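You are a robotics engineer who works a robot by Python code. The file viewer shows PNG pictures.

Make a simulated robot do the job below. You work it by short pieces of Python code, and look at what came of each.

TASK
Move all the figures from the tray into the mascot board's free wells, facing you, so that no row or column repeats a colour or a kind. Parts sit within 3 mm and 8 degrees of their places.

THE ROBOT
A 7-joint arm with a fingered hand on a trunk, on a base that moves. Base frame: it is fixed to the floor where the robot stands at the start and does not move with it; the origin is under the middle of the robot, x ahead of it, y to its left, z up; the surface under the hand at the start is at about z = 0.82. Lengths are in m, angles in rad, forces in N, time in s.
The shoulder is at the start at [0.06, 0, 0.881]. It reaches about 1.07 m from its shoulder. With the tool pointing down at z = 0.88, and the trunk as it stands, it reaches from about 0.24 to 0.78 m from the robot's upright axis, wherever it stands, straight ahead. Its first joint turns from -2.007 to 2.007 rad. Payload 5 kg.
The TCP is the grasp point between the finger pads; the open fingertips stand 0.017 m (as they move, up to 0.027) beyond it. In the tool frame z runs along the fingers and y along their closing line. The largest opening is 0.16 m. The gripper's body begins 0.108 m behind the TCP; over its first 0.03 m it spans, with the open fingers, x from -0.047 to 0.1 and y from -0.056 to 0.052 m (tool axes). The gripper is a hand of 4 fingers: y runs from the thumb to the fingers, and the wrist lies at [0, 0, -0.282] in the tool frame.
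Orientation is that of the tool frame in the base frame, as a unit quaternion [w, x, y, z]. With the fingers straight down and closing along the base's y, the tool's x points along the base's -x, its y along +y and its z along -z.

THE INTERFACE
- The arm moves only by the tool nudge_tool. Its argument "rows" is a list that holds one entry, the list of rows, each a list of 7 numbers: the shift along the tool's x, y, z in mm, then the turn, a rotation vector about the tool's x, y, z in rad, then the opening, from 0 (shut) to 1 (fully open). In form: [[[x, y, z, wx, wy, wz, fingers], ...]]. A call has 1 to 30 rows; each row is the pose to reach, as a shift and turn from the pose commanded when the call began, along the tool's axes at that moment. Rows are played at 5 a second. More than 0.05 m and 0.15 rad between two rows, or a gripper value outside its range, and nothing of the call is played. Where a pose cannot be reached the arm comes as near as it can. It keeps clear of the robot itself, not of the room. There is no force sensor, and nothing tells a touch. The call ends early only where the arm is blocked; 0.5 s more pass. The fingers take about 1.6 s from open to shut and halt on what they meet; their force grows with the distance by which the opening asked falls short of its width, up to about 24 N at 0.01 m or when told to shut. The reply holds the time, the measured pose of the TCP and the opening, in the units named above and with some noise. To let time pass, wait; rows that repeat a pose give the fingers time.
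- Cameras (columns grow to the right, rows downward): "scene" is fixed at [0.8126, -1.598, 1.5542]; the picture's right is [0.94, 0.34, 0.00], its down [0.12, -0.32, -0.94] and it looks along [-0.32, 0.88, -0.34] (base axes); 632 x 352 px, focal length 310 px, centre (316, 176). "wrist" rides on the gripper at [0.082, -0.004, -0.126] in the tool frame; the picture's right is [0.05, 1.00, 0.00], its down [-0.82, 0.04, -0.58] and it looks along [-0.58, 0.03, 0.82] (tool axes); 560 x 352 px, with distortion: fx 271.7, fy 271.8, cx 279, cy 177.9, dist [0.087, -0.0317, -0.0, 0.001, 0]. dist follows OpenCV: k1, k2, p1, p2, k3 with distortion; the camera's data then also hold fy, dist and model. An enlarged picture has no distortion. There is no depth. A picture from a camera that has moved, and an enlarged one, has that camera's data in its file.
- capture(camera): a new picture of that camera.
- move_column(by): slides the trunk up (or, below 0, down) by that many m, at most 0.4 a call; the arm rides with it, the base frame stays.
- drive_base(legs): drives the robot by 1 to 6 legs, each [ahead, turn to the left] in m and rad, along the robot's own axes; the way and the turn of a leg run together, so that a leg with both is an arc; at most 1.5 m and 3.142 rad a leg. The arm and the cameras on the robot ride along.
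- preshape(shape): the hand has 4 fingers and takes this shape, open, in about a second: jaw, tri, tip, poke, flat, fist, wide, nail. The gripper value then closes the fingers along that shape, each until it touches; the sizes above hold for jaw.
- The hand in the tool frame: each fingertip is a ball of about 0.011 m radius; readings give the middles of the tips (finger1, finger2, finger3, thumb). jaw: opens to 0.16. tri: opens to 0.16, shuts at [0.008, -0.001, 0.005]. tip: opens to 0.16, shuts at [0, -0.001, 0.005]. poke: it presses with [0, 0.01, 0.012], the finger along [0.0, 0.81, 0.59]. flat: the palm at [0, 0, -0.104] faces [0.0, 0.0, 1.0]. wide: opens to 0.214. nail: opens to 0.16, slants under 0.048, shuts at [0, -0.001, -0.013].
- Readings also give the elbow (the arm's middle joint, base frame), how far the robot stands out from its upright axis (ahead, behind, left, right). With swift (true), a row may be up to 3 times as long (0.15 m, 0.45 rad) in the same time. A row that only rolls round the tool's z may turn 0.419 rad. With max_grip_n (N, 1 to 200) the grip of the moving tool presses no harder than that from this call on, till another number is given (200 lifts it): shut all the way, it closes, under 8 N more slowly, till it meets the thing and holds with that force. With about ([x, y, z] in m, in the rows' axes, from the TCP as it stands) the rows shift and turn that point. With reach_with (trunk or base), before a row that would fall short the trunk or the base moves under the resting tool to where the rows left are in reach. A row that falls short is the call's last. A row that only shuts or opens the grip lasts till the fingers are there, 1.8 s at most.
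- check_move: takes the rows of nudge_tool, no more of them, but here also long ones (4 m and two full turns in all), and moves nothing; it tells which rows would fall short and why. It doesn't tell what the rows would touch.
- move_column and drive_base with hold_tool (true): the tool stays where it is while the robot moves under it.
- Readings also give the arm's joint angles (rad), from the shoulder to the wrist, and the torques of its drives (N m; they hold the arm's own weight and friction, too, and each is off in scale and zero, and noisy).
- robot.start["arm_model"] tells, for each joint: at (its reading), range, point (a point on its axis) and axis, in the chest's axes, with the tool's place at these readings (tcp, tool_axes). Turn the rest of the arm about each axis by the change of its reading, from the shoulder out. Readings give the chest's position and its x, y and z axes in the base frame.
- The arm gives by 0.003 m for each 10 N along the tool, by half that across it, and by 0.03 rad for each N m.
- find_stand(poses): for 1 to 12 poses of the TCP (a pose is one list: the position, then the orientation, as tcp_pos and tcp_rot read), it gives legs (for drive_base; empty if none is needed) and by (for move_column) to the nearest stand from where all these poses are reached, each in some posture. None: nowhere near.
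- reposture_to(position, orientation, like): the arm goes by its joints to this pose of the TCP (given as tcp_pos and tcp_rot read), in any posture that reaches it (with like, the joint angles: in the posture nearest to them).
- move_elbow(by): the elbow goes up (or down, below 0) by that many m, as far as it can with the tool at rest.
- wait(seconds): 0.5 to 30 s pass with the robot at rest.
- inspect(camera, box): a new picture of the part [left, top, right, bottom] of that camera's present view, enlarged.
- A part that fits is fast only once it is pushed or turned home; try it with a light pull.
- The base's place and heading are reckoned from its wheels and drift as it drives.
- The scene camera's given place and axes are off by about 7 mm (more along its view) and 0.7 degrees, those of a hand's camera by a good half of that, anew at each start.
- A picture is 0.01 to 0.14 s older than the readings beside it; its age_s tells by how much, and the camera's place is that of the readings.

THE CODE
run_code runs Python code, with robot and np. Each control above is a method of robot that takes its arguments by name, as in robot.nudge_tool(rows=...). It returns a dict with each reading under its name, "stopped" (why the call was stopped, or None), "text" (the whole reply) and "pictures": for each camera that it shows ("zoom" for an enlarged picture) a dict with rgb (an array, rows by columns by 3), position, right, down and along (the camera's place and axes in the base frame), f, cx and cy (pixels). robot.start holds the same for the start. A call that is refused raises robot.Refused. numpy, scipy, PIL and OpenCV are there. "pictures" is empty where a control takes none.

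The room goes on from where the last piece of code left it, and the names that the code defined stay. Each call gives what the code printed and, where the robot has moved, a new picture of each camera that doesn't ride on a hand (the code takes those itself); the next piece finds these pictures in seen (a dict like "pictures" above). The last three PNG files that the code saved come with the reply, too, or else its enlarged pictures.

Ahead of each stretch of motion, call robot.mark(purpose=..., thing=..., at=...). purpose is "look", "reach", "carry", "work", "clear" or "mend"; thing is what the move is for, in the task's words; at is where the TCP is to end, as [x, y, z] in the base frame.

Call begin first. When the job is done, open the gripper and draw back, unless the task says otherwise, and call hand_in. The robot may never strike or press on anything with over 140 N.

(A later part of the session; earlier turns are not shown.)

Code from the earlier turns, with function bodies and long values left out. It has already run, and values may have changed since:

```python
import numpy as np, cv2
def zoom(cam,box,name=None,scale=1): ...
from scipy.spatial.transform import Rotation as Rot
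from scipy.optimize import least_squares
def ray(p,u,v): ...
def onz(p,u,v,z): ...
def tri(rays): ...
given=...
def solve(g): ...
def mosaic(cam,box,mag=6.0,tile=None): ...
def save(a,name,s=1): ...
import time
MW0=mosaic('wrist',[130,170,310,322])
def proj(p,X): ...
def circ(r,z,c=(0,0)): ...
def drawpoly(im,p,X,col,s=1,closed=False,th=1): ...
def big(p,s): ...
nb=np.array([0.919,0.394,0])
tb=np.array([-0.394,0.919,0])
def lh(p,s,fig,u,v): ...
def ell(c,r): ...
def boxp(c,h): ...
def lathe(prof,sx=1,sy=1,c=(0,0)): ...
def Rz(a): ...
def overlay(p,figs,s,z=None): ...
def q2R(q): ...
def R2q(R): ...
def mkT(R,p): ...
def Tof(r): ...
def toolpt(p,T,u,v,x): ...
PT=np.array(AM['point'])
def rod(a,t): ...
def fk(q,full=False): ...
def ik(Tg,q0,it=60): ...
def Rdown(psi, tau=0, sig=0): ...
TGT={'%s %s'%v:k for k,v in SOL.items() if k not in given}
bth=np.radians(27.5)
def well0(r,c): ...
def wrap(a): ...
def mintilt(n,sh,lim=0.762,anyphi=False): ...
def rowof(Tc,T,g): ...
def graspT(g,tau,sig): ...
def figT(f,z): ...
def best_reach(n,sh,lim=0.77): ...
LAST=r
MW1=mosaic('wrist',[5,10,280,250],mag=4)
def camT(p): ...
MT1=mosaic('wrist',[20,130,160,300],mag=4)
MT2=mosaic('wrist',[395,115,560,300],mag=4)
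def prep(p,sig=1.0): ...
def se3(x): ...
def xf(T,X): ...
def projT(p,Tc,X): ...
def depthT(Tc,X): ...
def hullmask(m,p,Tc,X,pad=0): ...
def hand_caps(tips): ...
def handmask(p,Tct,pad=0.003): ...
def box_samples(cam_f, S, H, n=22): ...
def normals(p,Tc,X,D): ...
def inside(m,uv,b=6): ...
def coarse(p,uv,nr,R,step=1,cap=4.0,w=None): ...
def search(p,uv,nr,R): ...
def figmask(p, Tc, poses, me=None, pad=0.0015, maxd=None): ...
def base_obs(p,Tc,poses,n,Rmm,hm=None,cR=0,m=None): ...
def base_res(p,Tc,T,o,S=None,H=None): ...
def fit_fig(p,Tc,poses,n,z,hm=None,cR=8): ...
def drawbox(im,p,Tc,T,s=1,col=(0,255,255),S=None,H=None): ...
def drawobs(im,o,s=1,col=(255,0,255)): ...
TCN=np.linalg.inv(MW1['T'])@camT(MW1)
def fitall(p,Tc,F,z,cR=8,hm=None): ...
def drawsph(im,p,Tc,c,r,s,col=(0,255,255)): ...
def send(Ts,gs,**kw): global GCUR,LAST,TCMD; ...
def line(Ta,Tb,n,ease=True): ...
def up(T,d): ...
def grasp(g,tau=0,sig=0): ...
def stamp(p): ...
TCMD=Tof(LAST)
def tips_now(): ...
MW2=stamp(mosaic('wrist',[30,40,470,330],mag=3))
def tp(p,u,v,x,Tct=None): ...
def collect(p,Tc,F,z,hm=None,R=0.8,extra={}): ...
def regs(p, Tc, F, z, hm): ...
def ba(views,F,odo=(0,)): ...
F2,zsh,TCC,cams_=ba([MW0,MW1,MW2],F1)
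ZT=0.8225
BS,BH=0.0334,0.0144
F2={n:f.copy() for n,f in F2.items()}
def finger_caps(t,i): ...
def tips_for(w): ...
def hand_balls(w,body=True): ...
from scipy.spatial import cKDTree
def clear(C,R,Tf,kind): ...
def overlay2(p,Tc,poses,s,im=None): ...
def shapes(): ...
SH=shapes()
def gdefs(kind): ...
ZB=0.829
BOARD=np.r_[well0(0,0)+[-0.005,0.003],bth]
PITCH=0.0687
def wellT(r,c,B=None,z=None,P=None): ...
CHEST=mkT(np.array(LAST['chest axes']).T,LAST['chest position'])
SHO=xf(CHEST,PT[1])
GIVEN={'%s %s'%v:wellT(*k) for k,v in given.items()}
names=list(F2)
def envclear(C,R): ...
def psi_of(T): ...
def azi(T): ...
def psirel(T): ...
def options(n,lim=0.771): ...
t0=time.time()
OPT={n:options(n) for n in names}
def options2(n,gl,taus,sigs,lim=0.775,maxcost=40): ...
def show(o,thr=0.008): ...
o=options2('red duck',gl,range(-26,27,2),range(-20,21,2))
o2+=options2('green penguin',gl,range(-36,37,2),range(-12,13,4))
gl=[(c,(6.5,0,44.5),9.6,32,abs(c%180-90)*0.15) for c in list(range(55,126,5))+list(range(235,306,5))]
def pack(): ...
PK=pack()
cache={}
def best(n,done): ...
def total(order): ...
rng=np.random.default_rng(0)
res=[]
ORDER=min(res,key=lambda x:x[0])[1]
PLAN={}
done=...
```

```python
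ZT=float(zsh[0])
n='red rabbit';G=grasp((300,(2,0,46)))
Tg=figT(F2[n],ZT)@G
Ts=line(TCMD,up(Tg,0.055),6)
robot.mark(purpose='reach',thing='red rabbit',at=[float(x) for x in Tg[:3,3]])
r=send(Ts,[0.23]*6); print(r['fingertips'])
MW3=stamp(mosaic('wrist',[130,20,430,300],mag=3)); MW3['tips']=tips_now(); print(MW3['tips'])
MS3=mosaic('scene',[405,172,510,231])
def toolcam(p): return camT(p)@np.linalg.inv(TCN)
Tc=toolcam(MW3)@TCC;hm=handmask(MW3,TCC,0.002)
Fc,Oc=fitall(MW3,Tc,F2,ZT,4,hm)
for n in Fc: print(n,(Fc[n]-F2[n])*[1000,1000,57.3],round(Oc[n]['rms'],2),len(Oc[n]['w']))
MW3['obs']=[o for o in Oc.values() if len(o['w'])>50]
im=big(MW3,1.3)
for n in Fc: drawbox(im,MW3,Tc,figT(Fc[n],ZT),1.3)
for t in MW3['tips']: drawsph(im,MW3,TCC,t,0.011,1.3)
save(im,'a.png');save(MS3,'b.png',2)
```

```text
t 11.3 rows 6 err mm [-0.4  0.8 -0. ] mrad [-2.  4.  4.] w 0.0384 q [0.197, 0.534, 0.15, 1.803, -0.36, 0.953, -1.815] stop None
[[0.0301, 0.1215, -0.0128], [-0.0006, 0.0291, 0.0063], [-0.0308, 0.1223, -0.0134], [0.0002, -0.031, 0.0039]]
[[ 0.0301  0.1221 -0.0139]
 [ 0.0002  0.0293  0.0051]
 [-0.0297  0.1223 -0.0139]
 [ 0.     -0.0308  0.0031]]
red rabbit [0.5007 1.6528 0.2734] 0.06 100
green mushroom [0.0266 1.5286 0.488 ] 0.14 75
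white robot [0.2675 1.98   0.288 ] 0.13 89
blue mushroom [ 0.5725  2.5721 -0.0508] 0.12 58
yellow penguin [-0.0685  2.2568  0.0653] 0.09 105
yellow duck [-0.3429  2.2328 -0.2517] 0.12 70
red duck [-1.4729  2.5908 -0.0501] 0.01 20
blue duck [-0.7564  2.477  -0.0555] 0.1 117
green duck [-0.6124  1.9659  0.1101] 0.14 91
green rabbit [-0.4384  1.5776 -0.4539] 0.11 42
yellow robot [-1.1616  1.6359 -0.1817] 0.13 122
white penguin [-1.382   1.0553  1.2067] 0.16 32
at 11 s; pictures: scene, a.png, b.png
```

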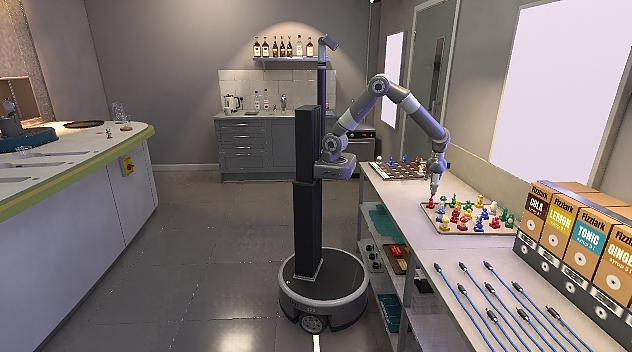

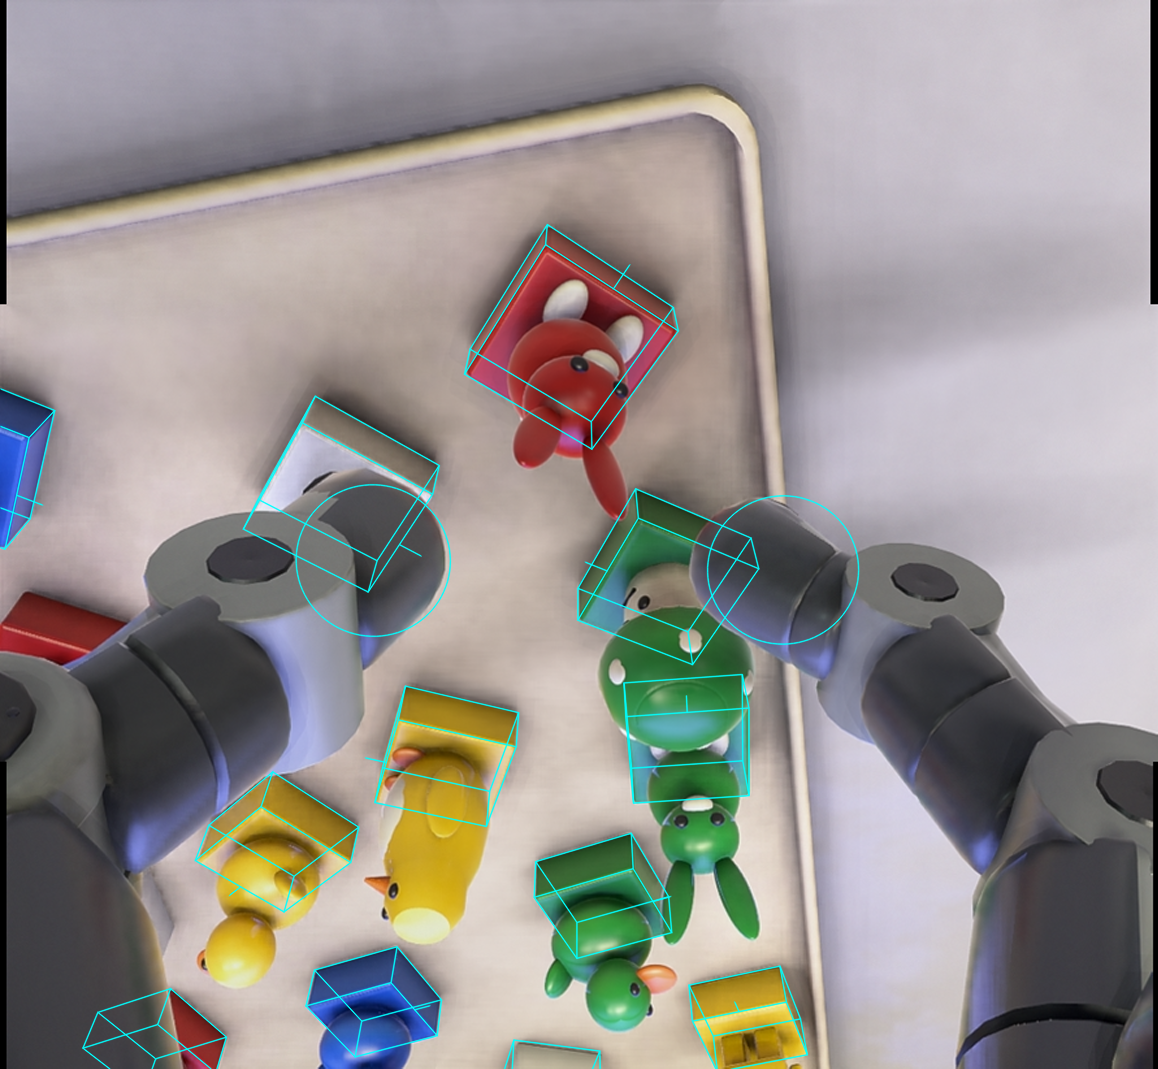

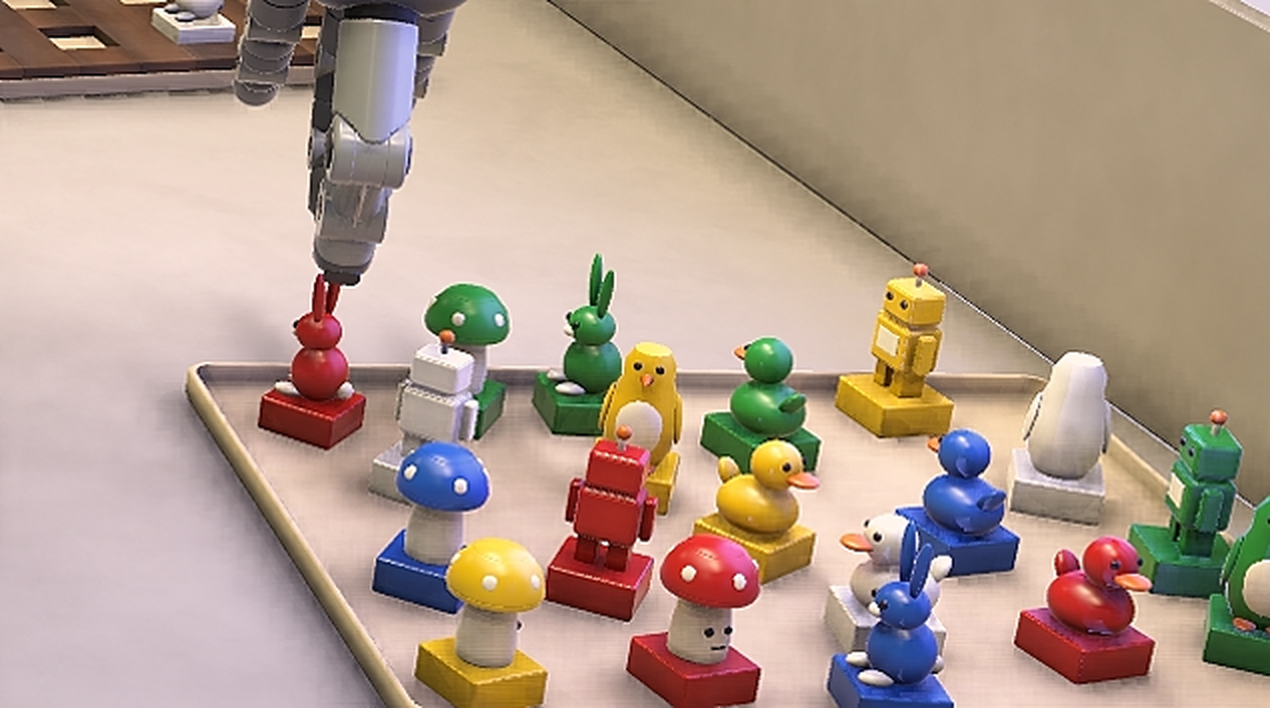

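```python
def localize(p,Tc0,F,z,hm=None,sp=0.003,sr=0.006,cR=4,extra={},verbose=False):
    # per-figure fits give edge points, then one camera pose for all
    poses={k:figT(v,z) for k,v in F.items()};poses.update(extra);obs=[]
    for n in F:
        f,o=fit_fig(p,Tc0,poses,n,z,hm,cR)
        if f is not None and len(o['w'])>=45 and o['rms']<0.35:
            if n.startswith('white'): o['w']=o['w']*0.4
            obs.append(o)
    def res(x):
        Tc=Tc0@se3(x); return np.concatenate([base_res(p,Tc,poses[o['n']],o)/0.3 for o in obs]+[x/np.array([sp]*3+[sr]*3)])
    s=least_squares(res,np.zeros(6),x_scale=1e-3,loss='soft_l1')
    p['obs']=obs
    if verbose: print('loc',len(obs),s.x*1000,'rms',np.sqrt(np.median(s.fun**2))*1.48*0.3)
    return Tc0@se3(s.x)
Tsc=camT(MS3)
# coarse shift from the known odometry offset
Tsc=mkT(np.eye(3),[-0.005,0.002,-0.002])@Tsc
for k in range(2): Tsc=localize(MS3,Tsc,F2,ZT,None,0.008,0.015,6,verbose=True)
MW3['Tc']=localize(MW3,toolcam(MW3)@TCC,F2,ZT,hm,verbose=True)
def scenecheck(TC,name):
    Tt=MW3['Tc']@np.linalg.inv(TC);s=6
    im=big(MS3,s)
    for n in F2: drawbox(im,MS3,Tsc,figT(F2[n],ZT),s)
    for t in MW3['tips']: drawsph(im,MS3,Tsc,xf(Tt,t),0.011,s)
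    for a,b,ra,rb in finger_caps(MW3['tips'][3],3)[:2]:
        X=xf(Tt,[b+[-0.013,0,0],b+[0,0,0],b+[0.013,0,0]])
        for u,v in projT(MS3,Tsc,X)*s+2.5: cv2.circle(im,(int(u),int(v)),4,(255,0,0),-1)
    save(im[0:1400,550:1500],name)
scenecheck(TCC,'a.png');scenecheck(TCN,'b.png')
```

```text
loc 17 [ 14.5694  -0.3591  -7.3268  -4.1484 -11.3256  -4.4427] rms 0.2188128922811858
loc 17 [ 1.5765  2.0052  2.404   1.1104 -0.2252  0.1043] rms 0.22215475067857443
loc 9 [-1.758  -0.0646 -1.9646  0.5683 -0.1407  2.501 ] rms 0.11746470982113892
at 11 s; pictures: a.png, b.png
```

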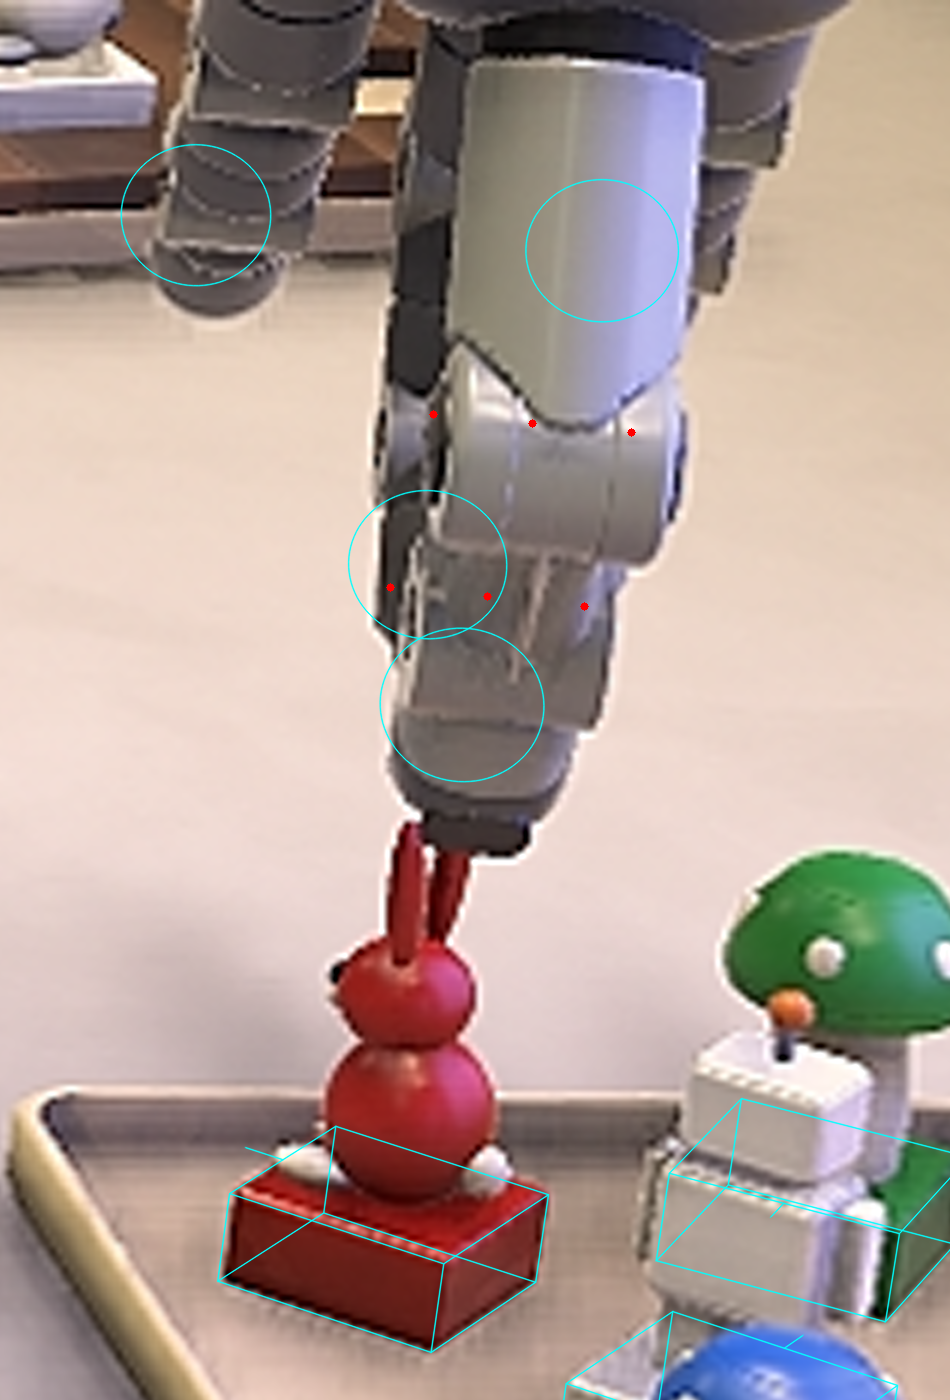

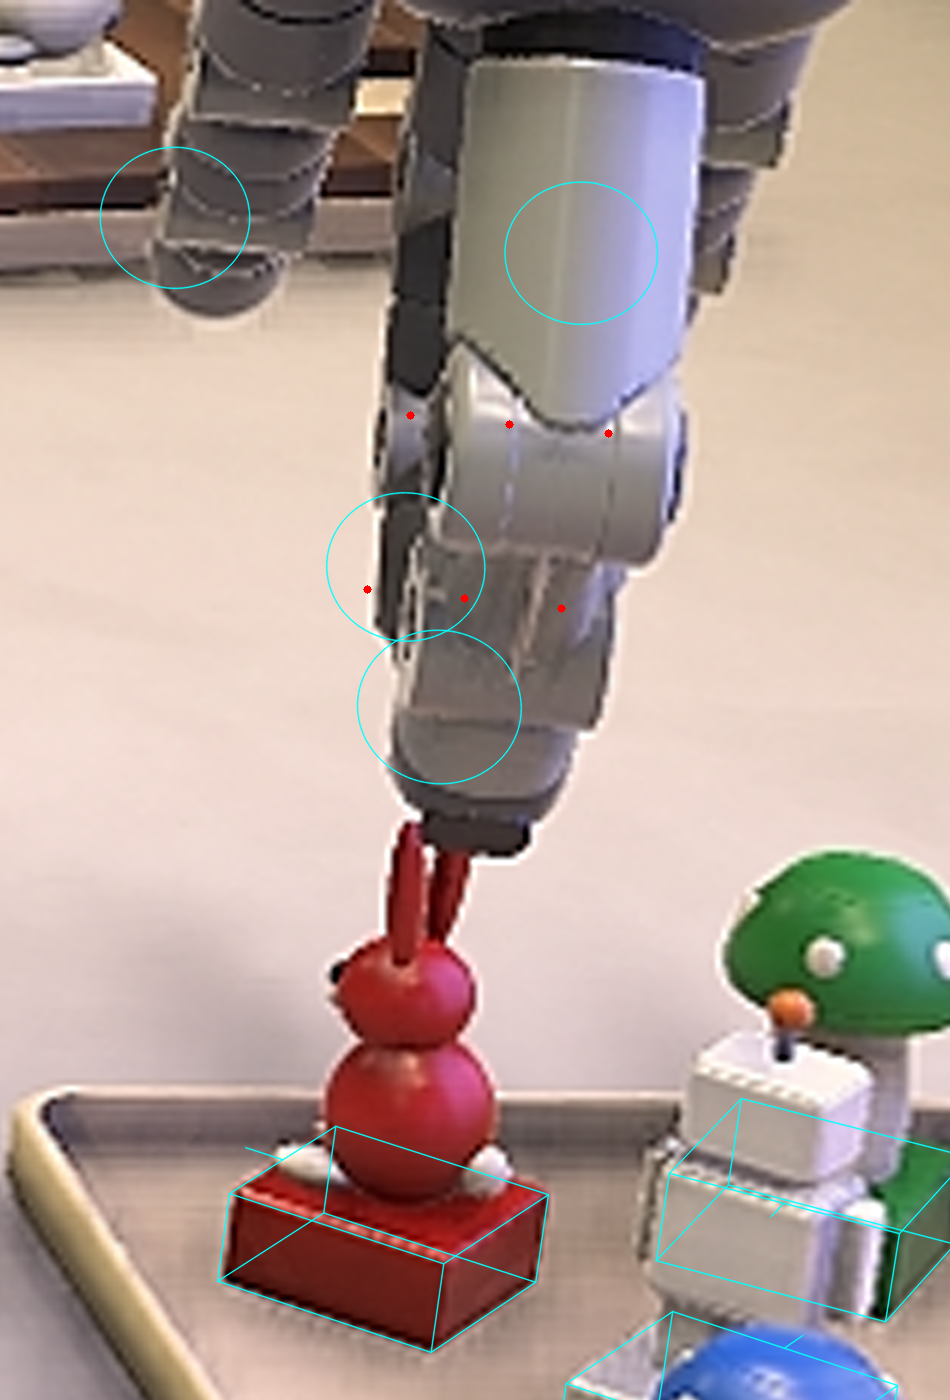

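```python
def ba2(views,F,odo=(0,),prior=(0.0881,-0.1314)):
    names=list(F);N=len(names);V=len(views)
    x0=np.r_[np.concatenate([F[n] for n in names]),ZT,BS,BH,np.zeros(6),np.zeros(6*V),np.zeros(3)]
    def cams(x):
        D=se3(x[3*N+3:3*N+9]);out=[]
        for i,p in enumerate(views):
            Tt=toolcam(p)@se3(x[3*N+9+6*i:3*N+15+6*i])
            if i in odo: Tt=figT(x[-3:],0)@Tt
            out.append(Tt@TCN@D)
        return out
    def res(x):
        z,S,H=x[3*N:3*N+3];out=[]
        for p,Tc in zip(views,cams(x)):
            for o in p['obs']:
                j=names.index(o['n']);r=base_res(p,Tc,figT(x[3*j:3*j+3],z),o,S,H)/0.5
                out.append(np.sign(r)*np.sqrt(2*0.16*(np.sqrt(1+r*r/0.16)-1)))
        TC=TCN@se3(x[3*N+3:3*N+9])
        out.append(x[3*N+3:3*N+9]/np.array([.004,.004,.007]+[.006]*3))
        out.append([(TC[0,3]-prior[0])/0.0006,(TC[2,3]-prior[1])/0.001,(projT(MW3,TC,[0,-0.00075,0.005])[0,0]-568.5/1.3)/1.5])
        out.append((x[3*N+9:-3].reshape(-1,6)/np.array([.0009]*3+[.002]*3)).ravel())
        out.append(x[-3:]/[.01,.01,.01]);out.append((x[:3*N]-x0[:3*N])/0.1)
        return np.concatenate(out)
    s=least_squares(res,x0,x_scale=1e-3,max_nfev=15);x=s.x
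    cov=np.linalg.inv(s.jac.T@s.jac);sd=np.sqrt(np.diag(cov))
    print('z S H',x[3*N:3*N+3]*1000,sd[3*N:3*N+3]*1000);print('delta',x[3*N+3:3*N+9]*1000,sd[3*N+3:3*N+9]*1000)
    print('views',x[3*N+9:-3].reshape(-1,6)*1000,'odo',x[-3:]*1000)
    return {n:x[3*j:3*j+3] for j,n in enumerate(names)},x[3*N:3*N+3],TCN@se3(x[3*N+3:3*N+9]),cams(x)
F3,zsh,TCC,cams_=ba2([MW0,MW1,MW2,MW3],F2);print(TCC)
for p,Tc in zip([MW0,MW1,MW2,MW3],cams_): p['Tc']=Tc
print((F3['red rabbit']-F2['red rabbit'])*1000)
F2=F3;ZT,BS,BH=[float(v) for v in zsh]
Tsc=mkT(np.eye(3),[0,0,0.004])@Tsc
for k in range(2): Tsc=localize(MS3,Tsc,F2,ZT,None,0.008,0.015,6,verbose=True)
print(Tsc[:3,3])
scenecheck(TCC,'a.png')
im=big(MW3,1.3)
for t in MW3['tips']: drawsph(im,MW3,TCC,t,0.011,1.3)
save(im,'b.png')
a=big(MT1,1);b=big(MT2,1)
for t in MW1['tips']: drawsph(a,MT1,TCC,t,0.011,1);drawsph(b,MT2,TCC,t,0.011,1)
save(np.concatenate([a[:450],b[:450]],1),'c.png')
Tt=MW3['Tc']@np.linalg.inv(TCC);print((Tt[:3,3]-TCMD[:3,3])*1000,(Tt[:3,3]-Tof(LAST)[:3,3])*1000)
```

```text
z S H [825.2987  33.4439  14.544 ] [1.9141 0.1491 0.0814]
delta [-0.2882 -2.177  -7.4298 -1.1451  1.8289 -1.5517] [0.55   0.732  0.8729 1.401  3.0599 4.1073]
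views [[ 0.0468  0.0203  1.0879  0.0893 -0.7019  0.0091]
 [-0.4374  0.3299 -1.0346  0.117  -0.1684 -1.7252]
 [ 0.4077  0.15    0.6613 -0.0773  0.5842 -0.1044]
 [ 0.115  -0.6883 -0.7137 -0.2007  0.0738  1.5653]] odo [-5.1528  2.3836  1.7589]
[[ 0.0542 -0.816  -0.5755  0.0881]
 [ 0.9985  0.0434  0.0325 -0.0046]
 [-0.0015 -0.5764  0.8172 -0.1314]
 [ 0.      0.      0.      1.    ]]
[-1.6843  2.5888  3.9519]
loc 17 [-0.8434 -3.4344 -4.6604 -1.614  -1.6118 -1.1394] rms 0.2121052317434827
loc 17 [ 0.5624  0.3572  0.4215  0.2328 -0.1756  0.1154] rms 0.2156853371188712
[ 0.8253 -1.5982  1.5607]
[-0.2787  1.6594  0.7346] [0.1154 0.8532 0.7543]
at 11 s; pictures: a.png, b.png, c.png
```

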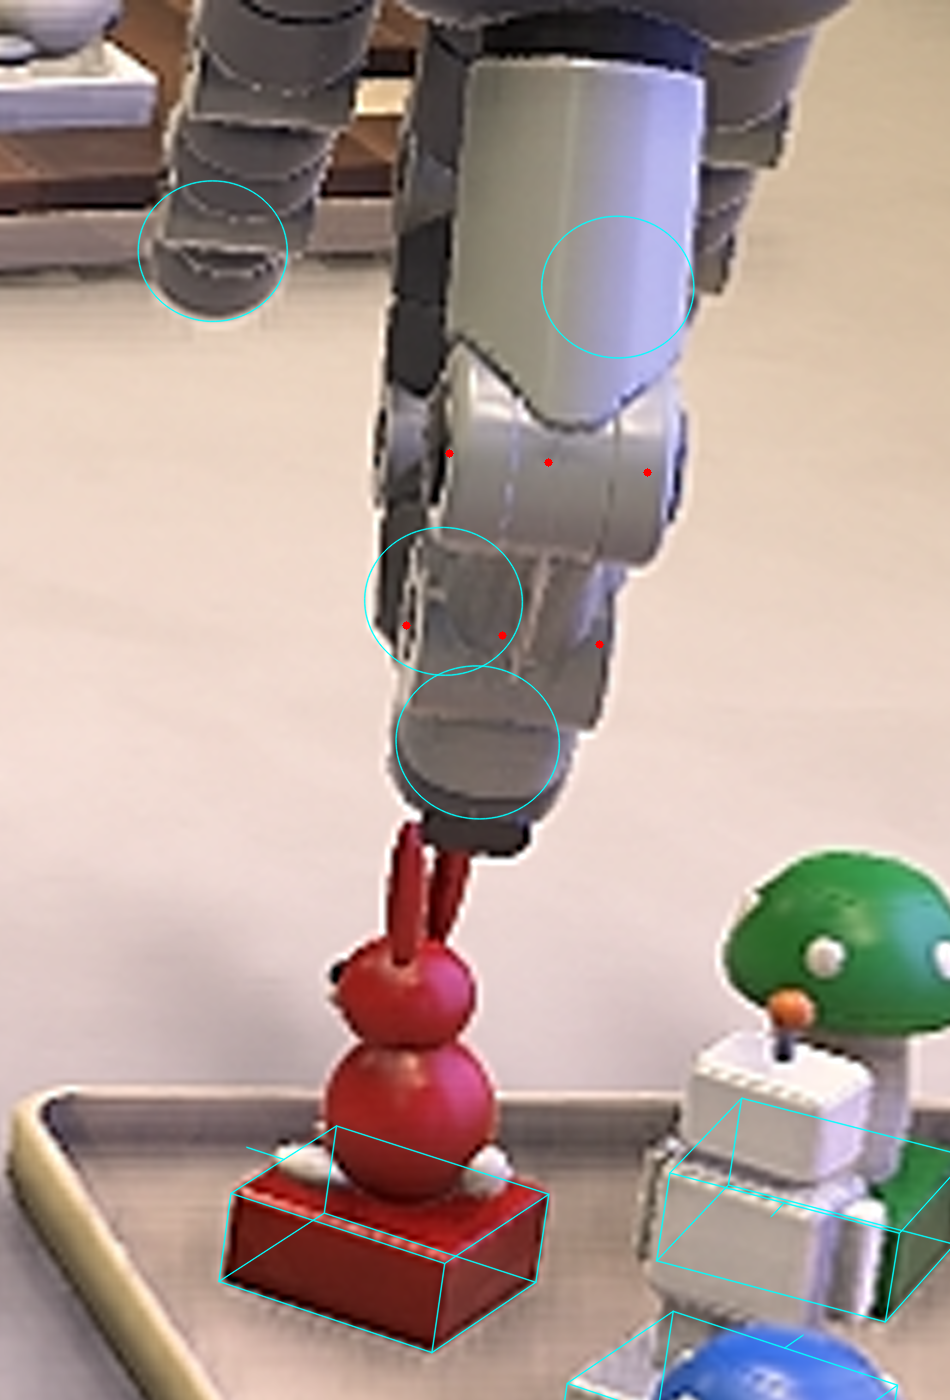

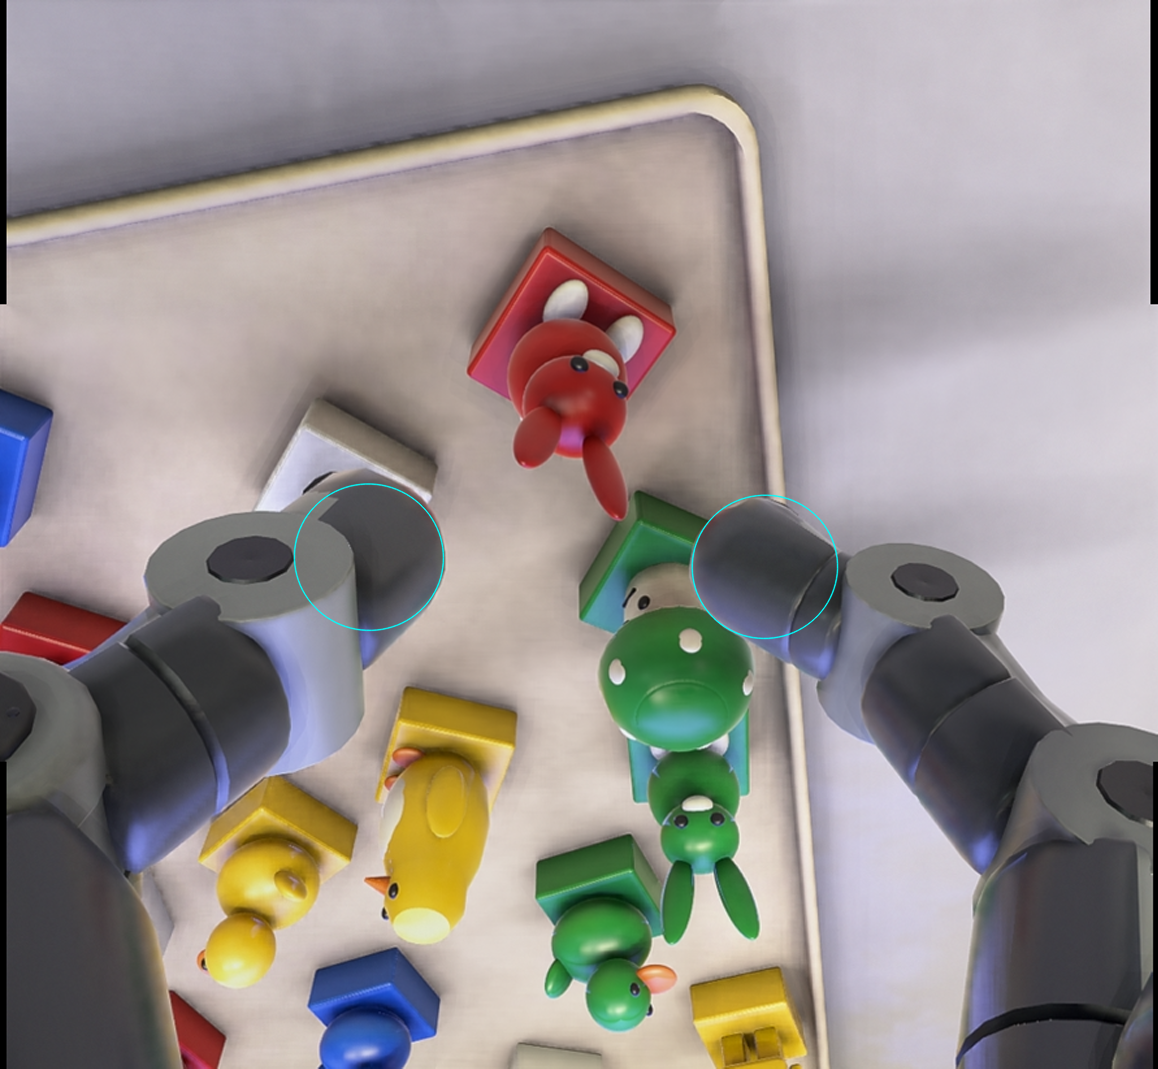

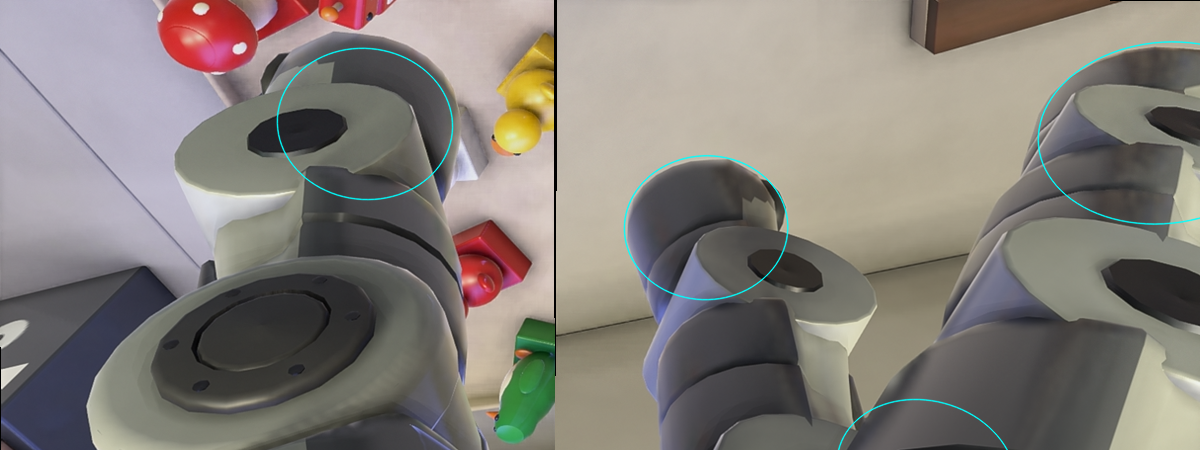

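```python
TCC[0,3]+=0.0003
def rayT(p,Tc,u,v):
    d=Tc[:3,:3]@[(u-p['cx'])/p['f'],(v-p['cy'])/p['f'],1];return Tc[:3,3],d/np.linalg.norm(d)
for n,u,v,x in [('th dist',250,559,.0145),('f dist',925,581,.011)]: print(n,tp(MW3,u/1.3,v/1.3,x,TCC))
for n,u,v,x in [('th dist',485,410,.0145),('th mid',218,560,.017),('f dist',1109,431,.011),('f mid',1294,611,.012)]: print(n,tp(MW2,u/1.1,v/1.1,x,TCC))
MS3['Tc']=Tsc
def crop(p,T,kind,size=300,mm=48,zc=0.04,ov=True):
    Tc=p['Tc'];c=xf(T,[0,0,zc]);uv=projT(p,Tc,c)[0];px=p['f']/depthT(Tc,c)[0]/1000;s=size/(2*mm*px)
    M=np.array([[s,0,size/2-s*uv[0]],[0,s,size/2-s*uv[1]]]);im=cv2.warpAffine(p['rgb'],M,(size,size),flags=cv2.INTER_CUBIC)
    if ov:
        for part in SH[kind]:
            q=projT(p,Tc,xf(T,part/1000))@M[:,:2].T+M[:,2];h=cv2.convexHull(np.round(q*16).astype(np.int32));cv2.polylines(im,[h],True,(0,255,255),1,cv2.LINE_AA,4)
    return im
def sheet(items,name,size=400,mm=45):
    save(np.concatenate([np.concatenate([crop(p,figT(F2[n],ZT),n.split()[1],size,mm) for n,p in row],1) for row in items],0),name)
sheet([[('red rabbit',MS3),('red rabbit',MW3),('red rabbit',MW0),('green rabbit',MS3)],[('yellow duck',MS3),('yellow duck',MW3),('blue duck',MW3),('red duck',MS3)],[('red mushroom',MS3),('green mushroom',MW3),('blue mushroom',MW0),('yellow mushroom',MW1)]],'a.png')
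sheet([[('yellow penguin',MS3),('yellow penguin',MW3),('white penguin',MS3),('green penguin',MW2)],[('yellow robot',MS3),('white robot',MW2),('red robot',MS3),('green robot',MW0)]],'b.png')
```

```text
th dist [ 0.0145 -0.0411 -0.0203]
f dist [ 0.011   0.0469 -0.0131]
th dist [ 0.0145 -0.0472 -0.0207]
th mid [ 0.017  -0.066  -0.0569]
f dist [ 0.011   0.0484 -0.0136]
f mid [ 0.012   0.0598 -0.0533]
at 11 s; pictures: a.png, b.png
```

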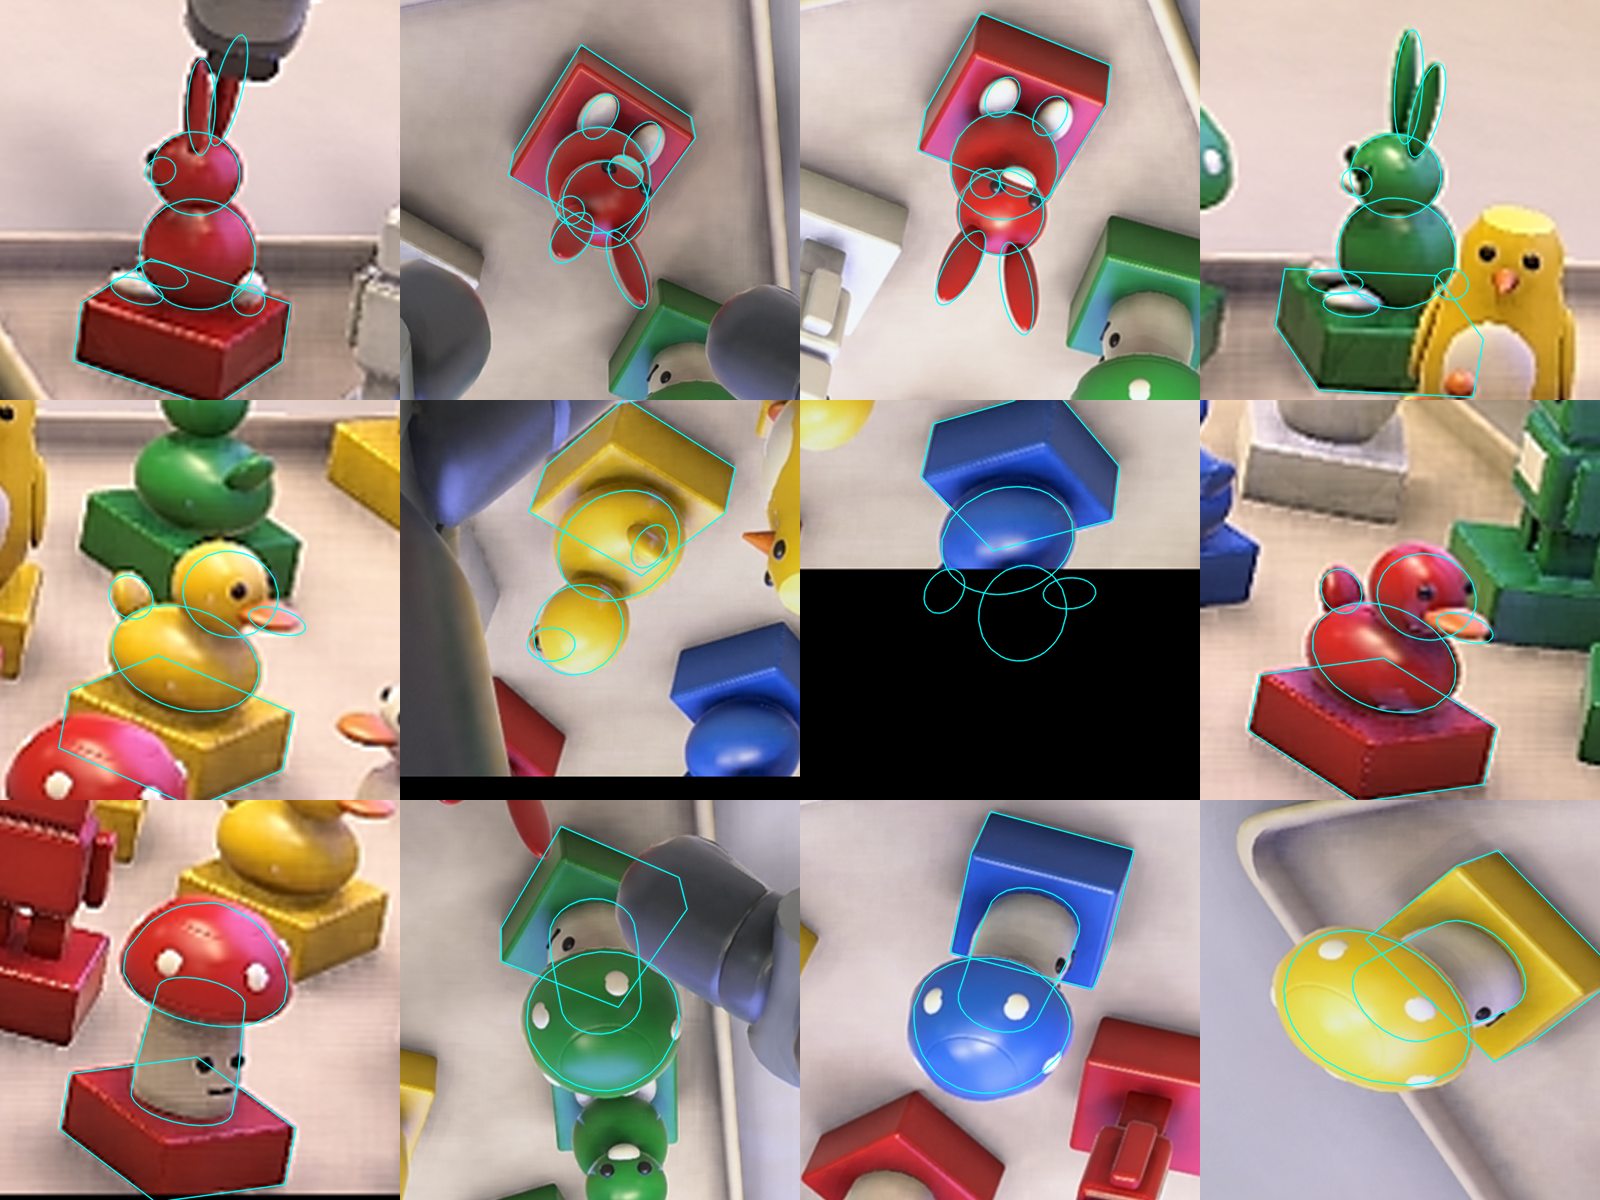

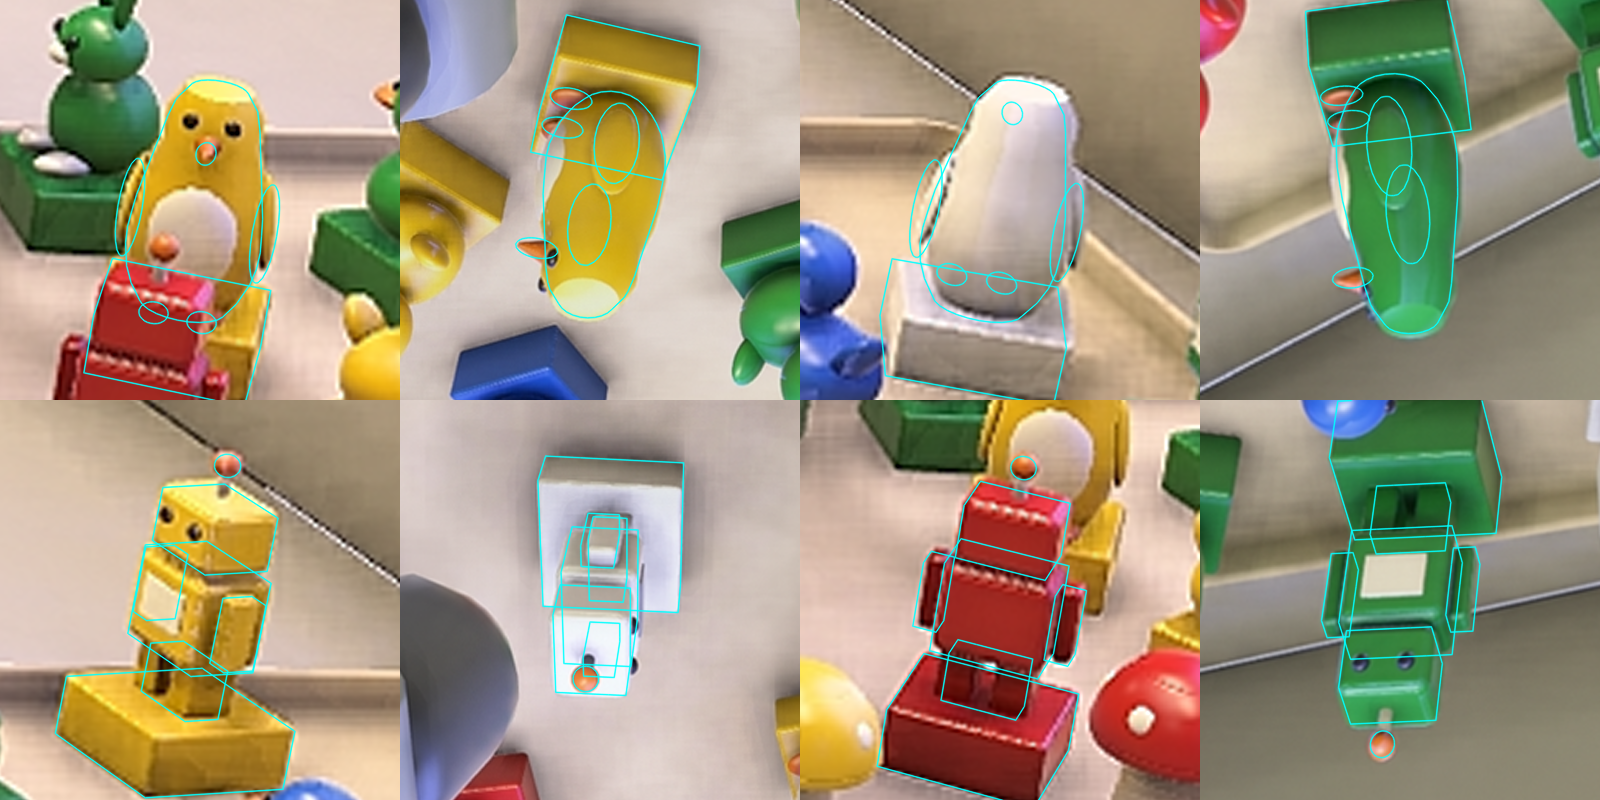

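```python
SH['duck'][2]=ell((4.7,0,45.7),(9.7,9.7,9.7));SH['duck'][3]=ell((16,0,43.5),(6,5,2))
SH['mushroom'][2]=lathe([(41.5,14),(44,17),(48,17.1),(54,14.8),(59,10.5),(63.5,3)])
KD={k:cKDTree(np.concatenate(v)/1000) for k,v in SH.items()}
def finger_caps(t,i):
    t=np.array(t);x=t[0]
    if i in (0,2):
        h2=np.array([x,0.101,-0.036]);h1=np.array([x,0.075,-0.064]);b=np.array([x,0.04,-0.11])
        return [(t,h2,0.011,0.012),(h2,h1,0.012,0.013),(h1,b,0.013,0.013)]
    a=abs(t[1])
    if i==3:
        h2=np.array([x,-np.interp(a,[0.013,0.031,0.038,0.093],[0.026,0.0415,0.0475,0.088]),np.interp(a,[0.013,0.038,0.093],[-0.019,-0.0205,-0.022])]);h1=np.array([x,-np.interp(a,[0.013,0.038,0.093],[0.060,0.067,0.070]),-0.056])
        return [(t,h2,0.012,0.0135),(h2,h1,0.0135,0.016),(h1,np.array([x,-0.035,-0.11]),0.016,0.016)]
    h2=np.array([x,np.interp(a,[0.011,0.031,0.09],[0.030,0.048,0.080]),np.interp(a,[0.011,0.031,0.09],[-0.011,-0.014,-0.021])]);h1=np.array([x,np.interp(a,[0.011,0.031,0.09],[0.053,0.060,0.062]),-0.053])
    return [(t,h2,0.011,0.012),(h2,h1,0.012,0.013),(h1,np.array([x,0.035,-0.11]),0.013,0.013)]
PC=np.array([0,-0.0005,0.0048])
TRAY=dict(F2);VIEWS=[]
def corrected(Tdes,Tact,rot=1.0):
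    dR=Rot.from_matrix(TCMD[:3,:3]@Tact[:3,:3].T).as_rotvec()*rot
    return mkT(Rot.from_rotvec(dR).as_matrix()@Tdes[:3,:3],Tdes[:3,3]+TCMD[:3,3]-Tact[:3,3])
def look_tray(n,mag=3,box=(140,60,420,280),img='a.png'):
    p=stamp(mosaic('wrist',box,mag=mag));hm=handmask(p,TCC,0.002)
    p['Tc']=localize(p,toolcam(p)@TCC,TRAY,ZT,hm,0.0015,0.003,4,verbose=True)
    poses={k:figT(v,ZT) for k,v in TRAY.items()}
    f,o=fit_fig(p,p['Tc'],poses,n,ZT,hm,3)
    Ta=p['Tc']@np.linalg.inv(TCC);p['Ta']=Ta;p['hm']=hm
    print('fig vs map',np.round((f-TRAY[n])*[1000,1000,57.3],2),'rms %.2f n %d'%(o['rms'],len(o['w'])),'actual-cmd',np.round((Ta[:3,3]-TCMD[:3,3])*1000,1),np.round(Rot.from_matrix(Ta[:3,:3]@TCMD[:3,:3].T).as_rotvec()*1000,0))
    if img:
        im=big(p,1.3)
        for k in TRAY: 
            if depthT(p['Tc'],poses[k][:3,3])[0]>0.05: drawbox(im,p,p['Tc'],figT(f,ZT) if k==n else poses[k],1.3)
        drawobs(im,o,1.3)
        for t in p['tips']: drawsph(im,p,TCC,t,0.011,1.3)
        save(im,img)
    VIEWS.append({k:v for k,v in p.items() if k not in('rgb','lab','gx','gy','bad','hm')})
    return p,Ta,f
n='red rabbit';g=(300,(1.7,0,45.7));G=grasp(g)
Ta=MW3['Tc']@np.linalg.inv(TCC)
Tg=corrected(figT(F2[n],ZT)@G,Ta,0.5)
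Ts=line(TCMD,Tg,5)
for T in Ts: T[:2,3]=Tg[:2,3]
r=send(Ts,[0.23,0.23,0.23,0.22,0.2]);print(r['fingertips'])
p,Ta,f=look_tray(n)
print('head in tool',xf(np.linalg.inv(Ta)@figT(f,ZT),np.array(g[1])/1000)*1000)
H1=zoom('scene',[405,172,475,215],'b.png',2)
```

```text
t 12.8 rows 5 err mm [-0.3  1.2  1.6] mrad [-3.  2.  0.] w 0.0304 q [0.19, 0.618, 0.141, 1.826, -0.346, 0.826, -1.758] stop None
[[0.0296, 0.1232, -0.0138], [0.0, 0.024, 0.0066], [-0.0305, 0.123, -0.0131], [0.0002, -0.0277, 0.0039]]
loc 4 [ 0.8419 -1.0358 -0.7346  1.9002 -2.9218 -2.2758] rms 0.13488571401792998
fig vs map [-0.02  0.01 -0.06] rms 0.09 n 110 actual-cmd [-0.4  1.4  1. ] [-7.  2.  0.]
head in tool [-0.4479 -0.2003  5.0397]
at 13 s; pictures: scene, a.png, b.png
```

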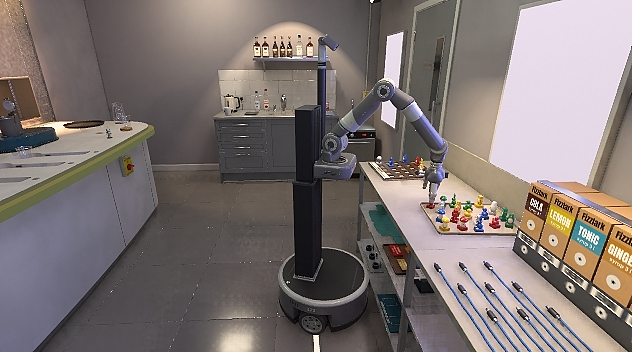

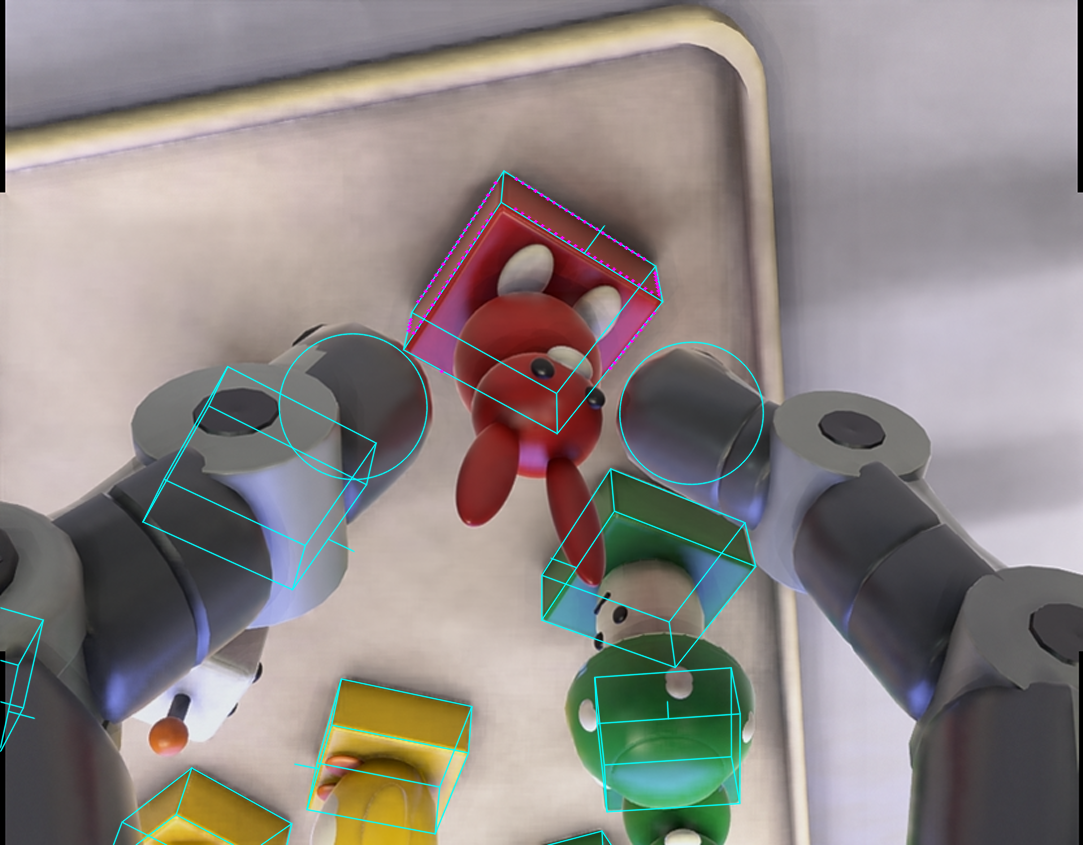

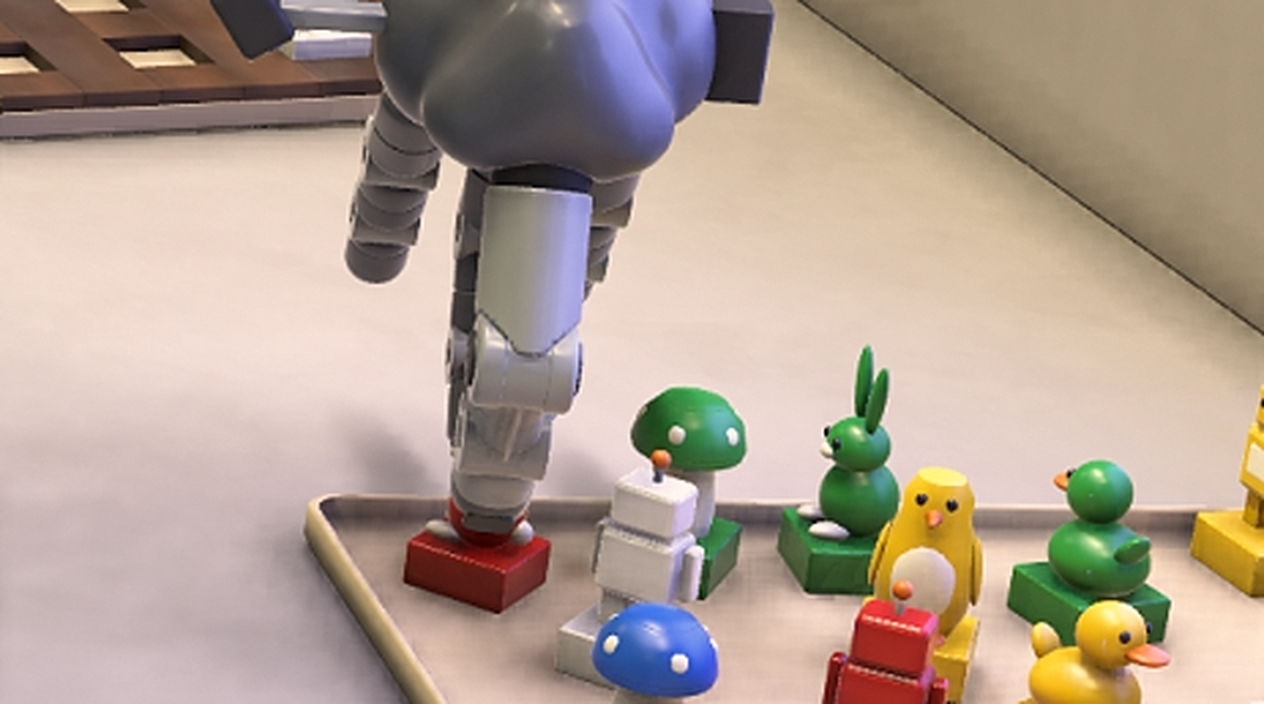

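```python
def fit_held(p,n,Tft,cR=3,others={},sp=0.003,sr=0.08,verbose=True):
    # Tft: figure in tool frame (prior). 6-dof fit in the tool frame
    hm=p.get('hm');hm=handmask(p,TCC,0.002) if hm is None else hm
    k=n.split()[1];x=np.zeros(6);Tp=mkT(np.eye(3),PC)
    for it,R in enumerate((1.5,1.0,0.7,0.5)):
        T=Tp@se3(x)@np.linalg.inv(Tp)@Tft
        m=np.zeros(hm.shape,np.uint8)
        for part in SH[k][1:]: hullmask(m,p,TCC,xf(T,part/1000),0.0012*p['f']/0.18)
        o=base_obs(p,TCC,{n:T},n,R,hm,cR if it==0 else 0,m=m)
        s=least_squares(lambda x:np.r_[base_res(p,TCC,Tp@se3(x)@np.linalg.inv(Tp)@Tft,o)/0.3,x/np.array([sp]*3+[sr]*3)],x,loss='soft_l1',x_scale=[1e-3]*3+[.02]*3);x=s.x
    T=Tp@se3(x)@np.linalg.inv(Tp)@Tft
    sd=np.sqrt(np.diag(np.linalg.inv(s.jac.T@s.jac)))
    if verbose: print('held shift mm',np.round(x[:3]*1e3,2),'turn deg',np.round(np.degrees(x[3:]),1),'sd',np.round(sd[:3]*1e3,1),np.round(np.degrees(sd[3:]),1),'base moved',np.round((T[:3,3]-Tft[:3,3])*1e3,2),'rms %.2f n %d'%(np.sqrt(np.median(s.fun[:-6]**2))*1.48*0.3,len(o['w'])))
    return T,o
Tft0=np.linalg.inv(Ta)@figT(f,ZT)
r=send([TCMD],[0.0],max_grip_n=6);print(r['fingertips'])
p=stamp(mosaic('wrist',(215,80,335,230),mag=4))
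Tft,o=fit_held(p,n,Tft0)
im=big(p,1.5);drawbox(im,p,TCC,Tft,1.5);drawobs(im,o,1.5);save(im,'a.png')
```

```text
t 13.9 rows 1 err mm [-0.6  0.8  0.2] mrad [-3.  2.  0.] w 0.0163 q [0.19, 0.618, 0.141, 1.826, -0.346, 0.824, -1.759] stop None
[[0.03, 0.1198, -0.0105], [-0.0005, 0.0183, 0.0055], [-0.03, 0.1199, -0.011], [0.0003, -0.021, 0.0038]]
held shift mm [ 1.03 -0.56 -1.21] turn deg [ 0.9 -0.6 -0. ] sd [0.6 0.5 0.7] [0.7 0.7 0.3] base moved [ 0.52 -1.3  -1.24] rms 0.05 n 97
at 14 s; pictures: scene, a.png
```

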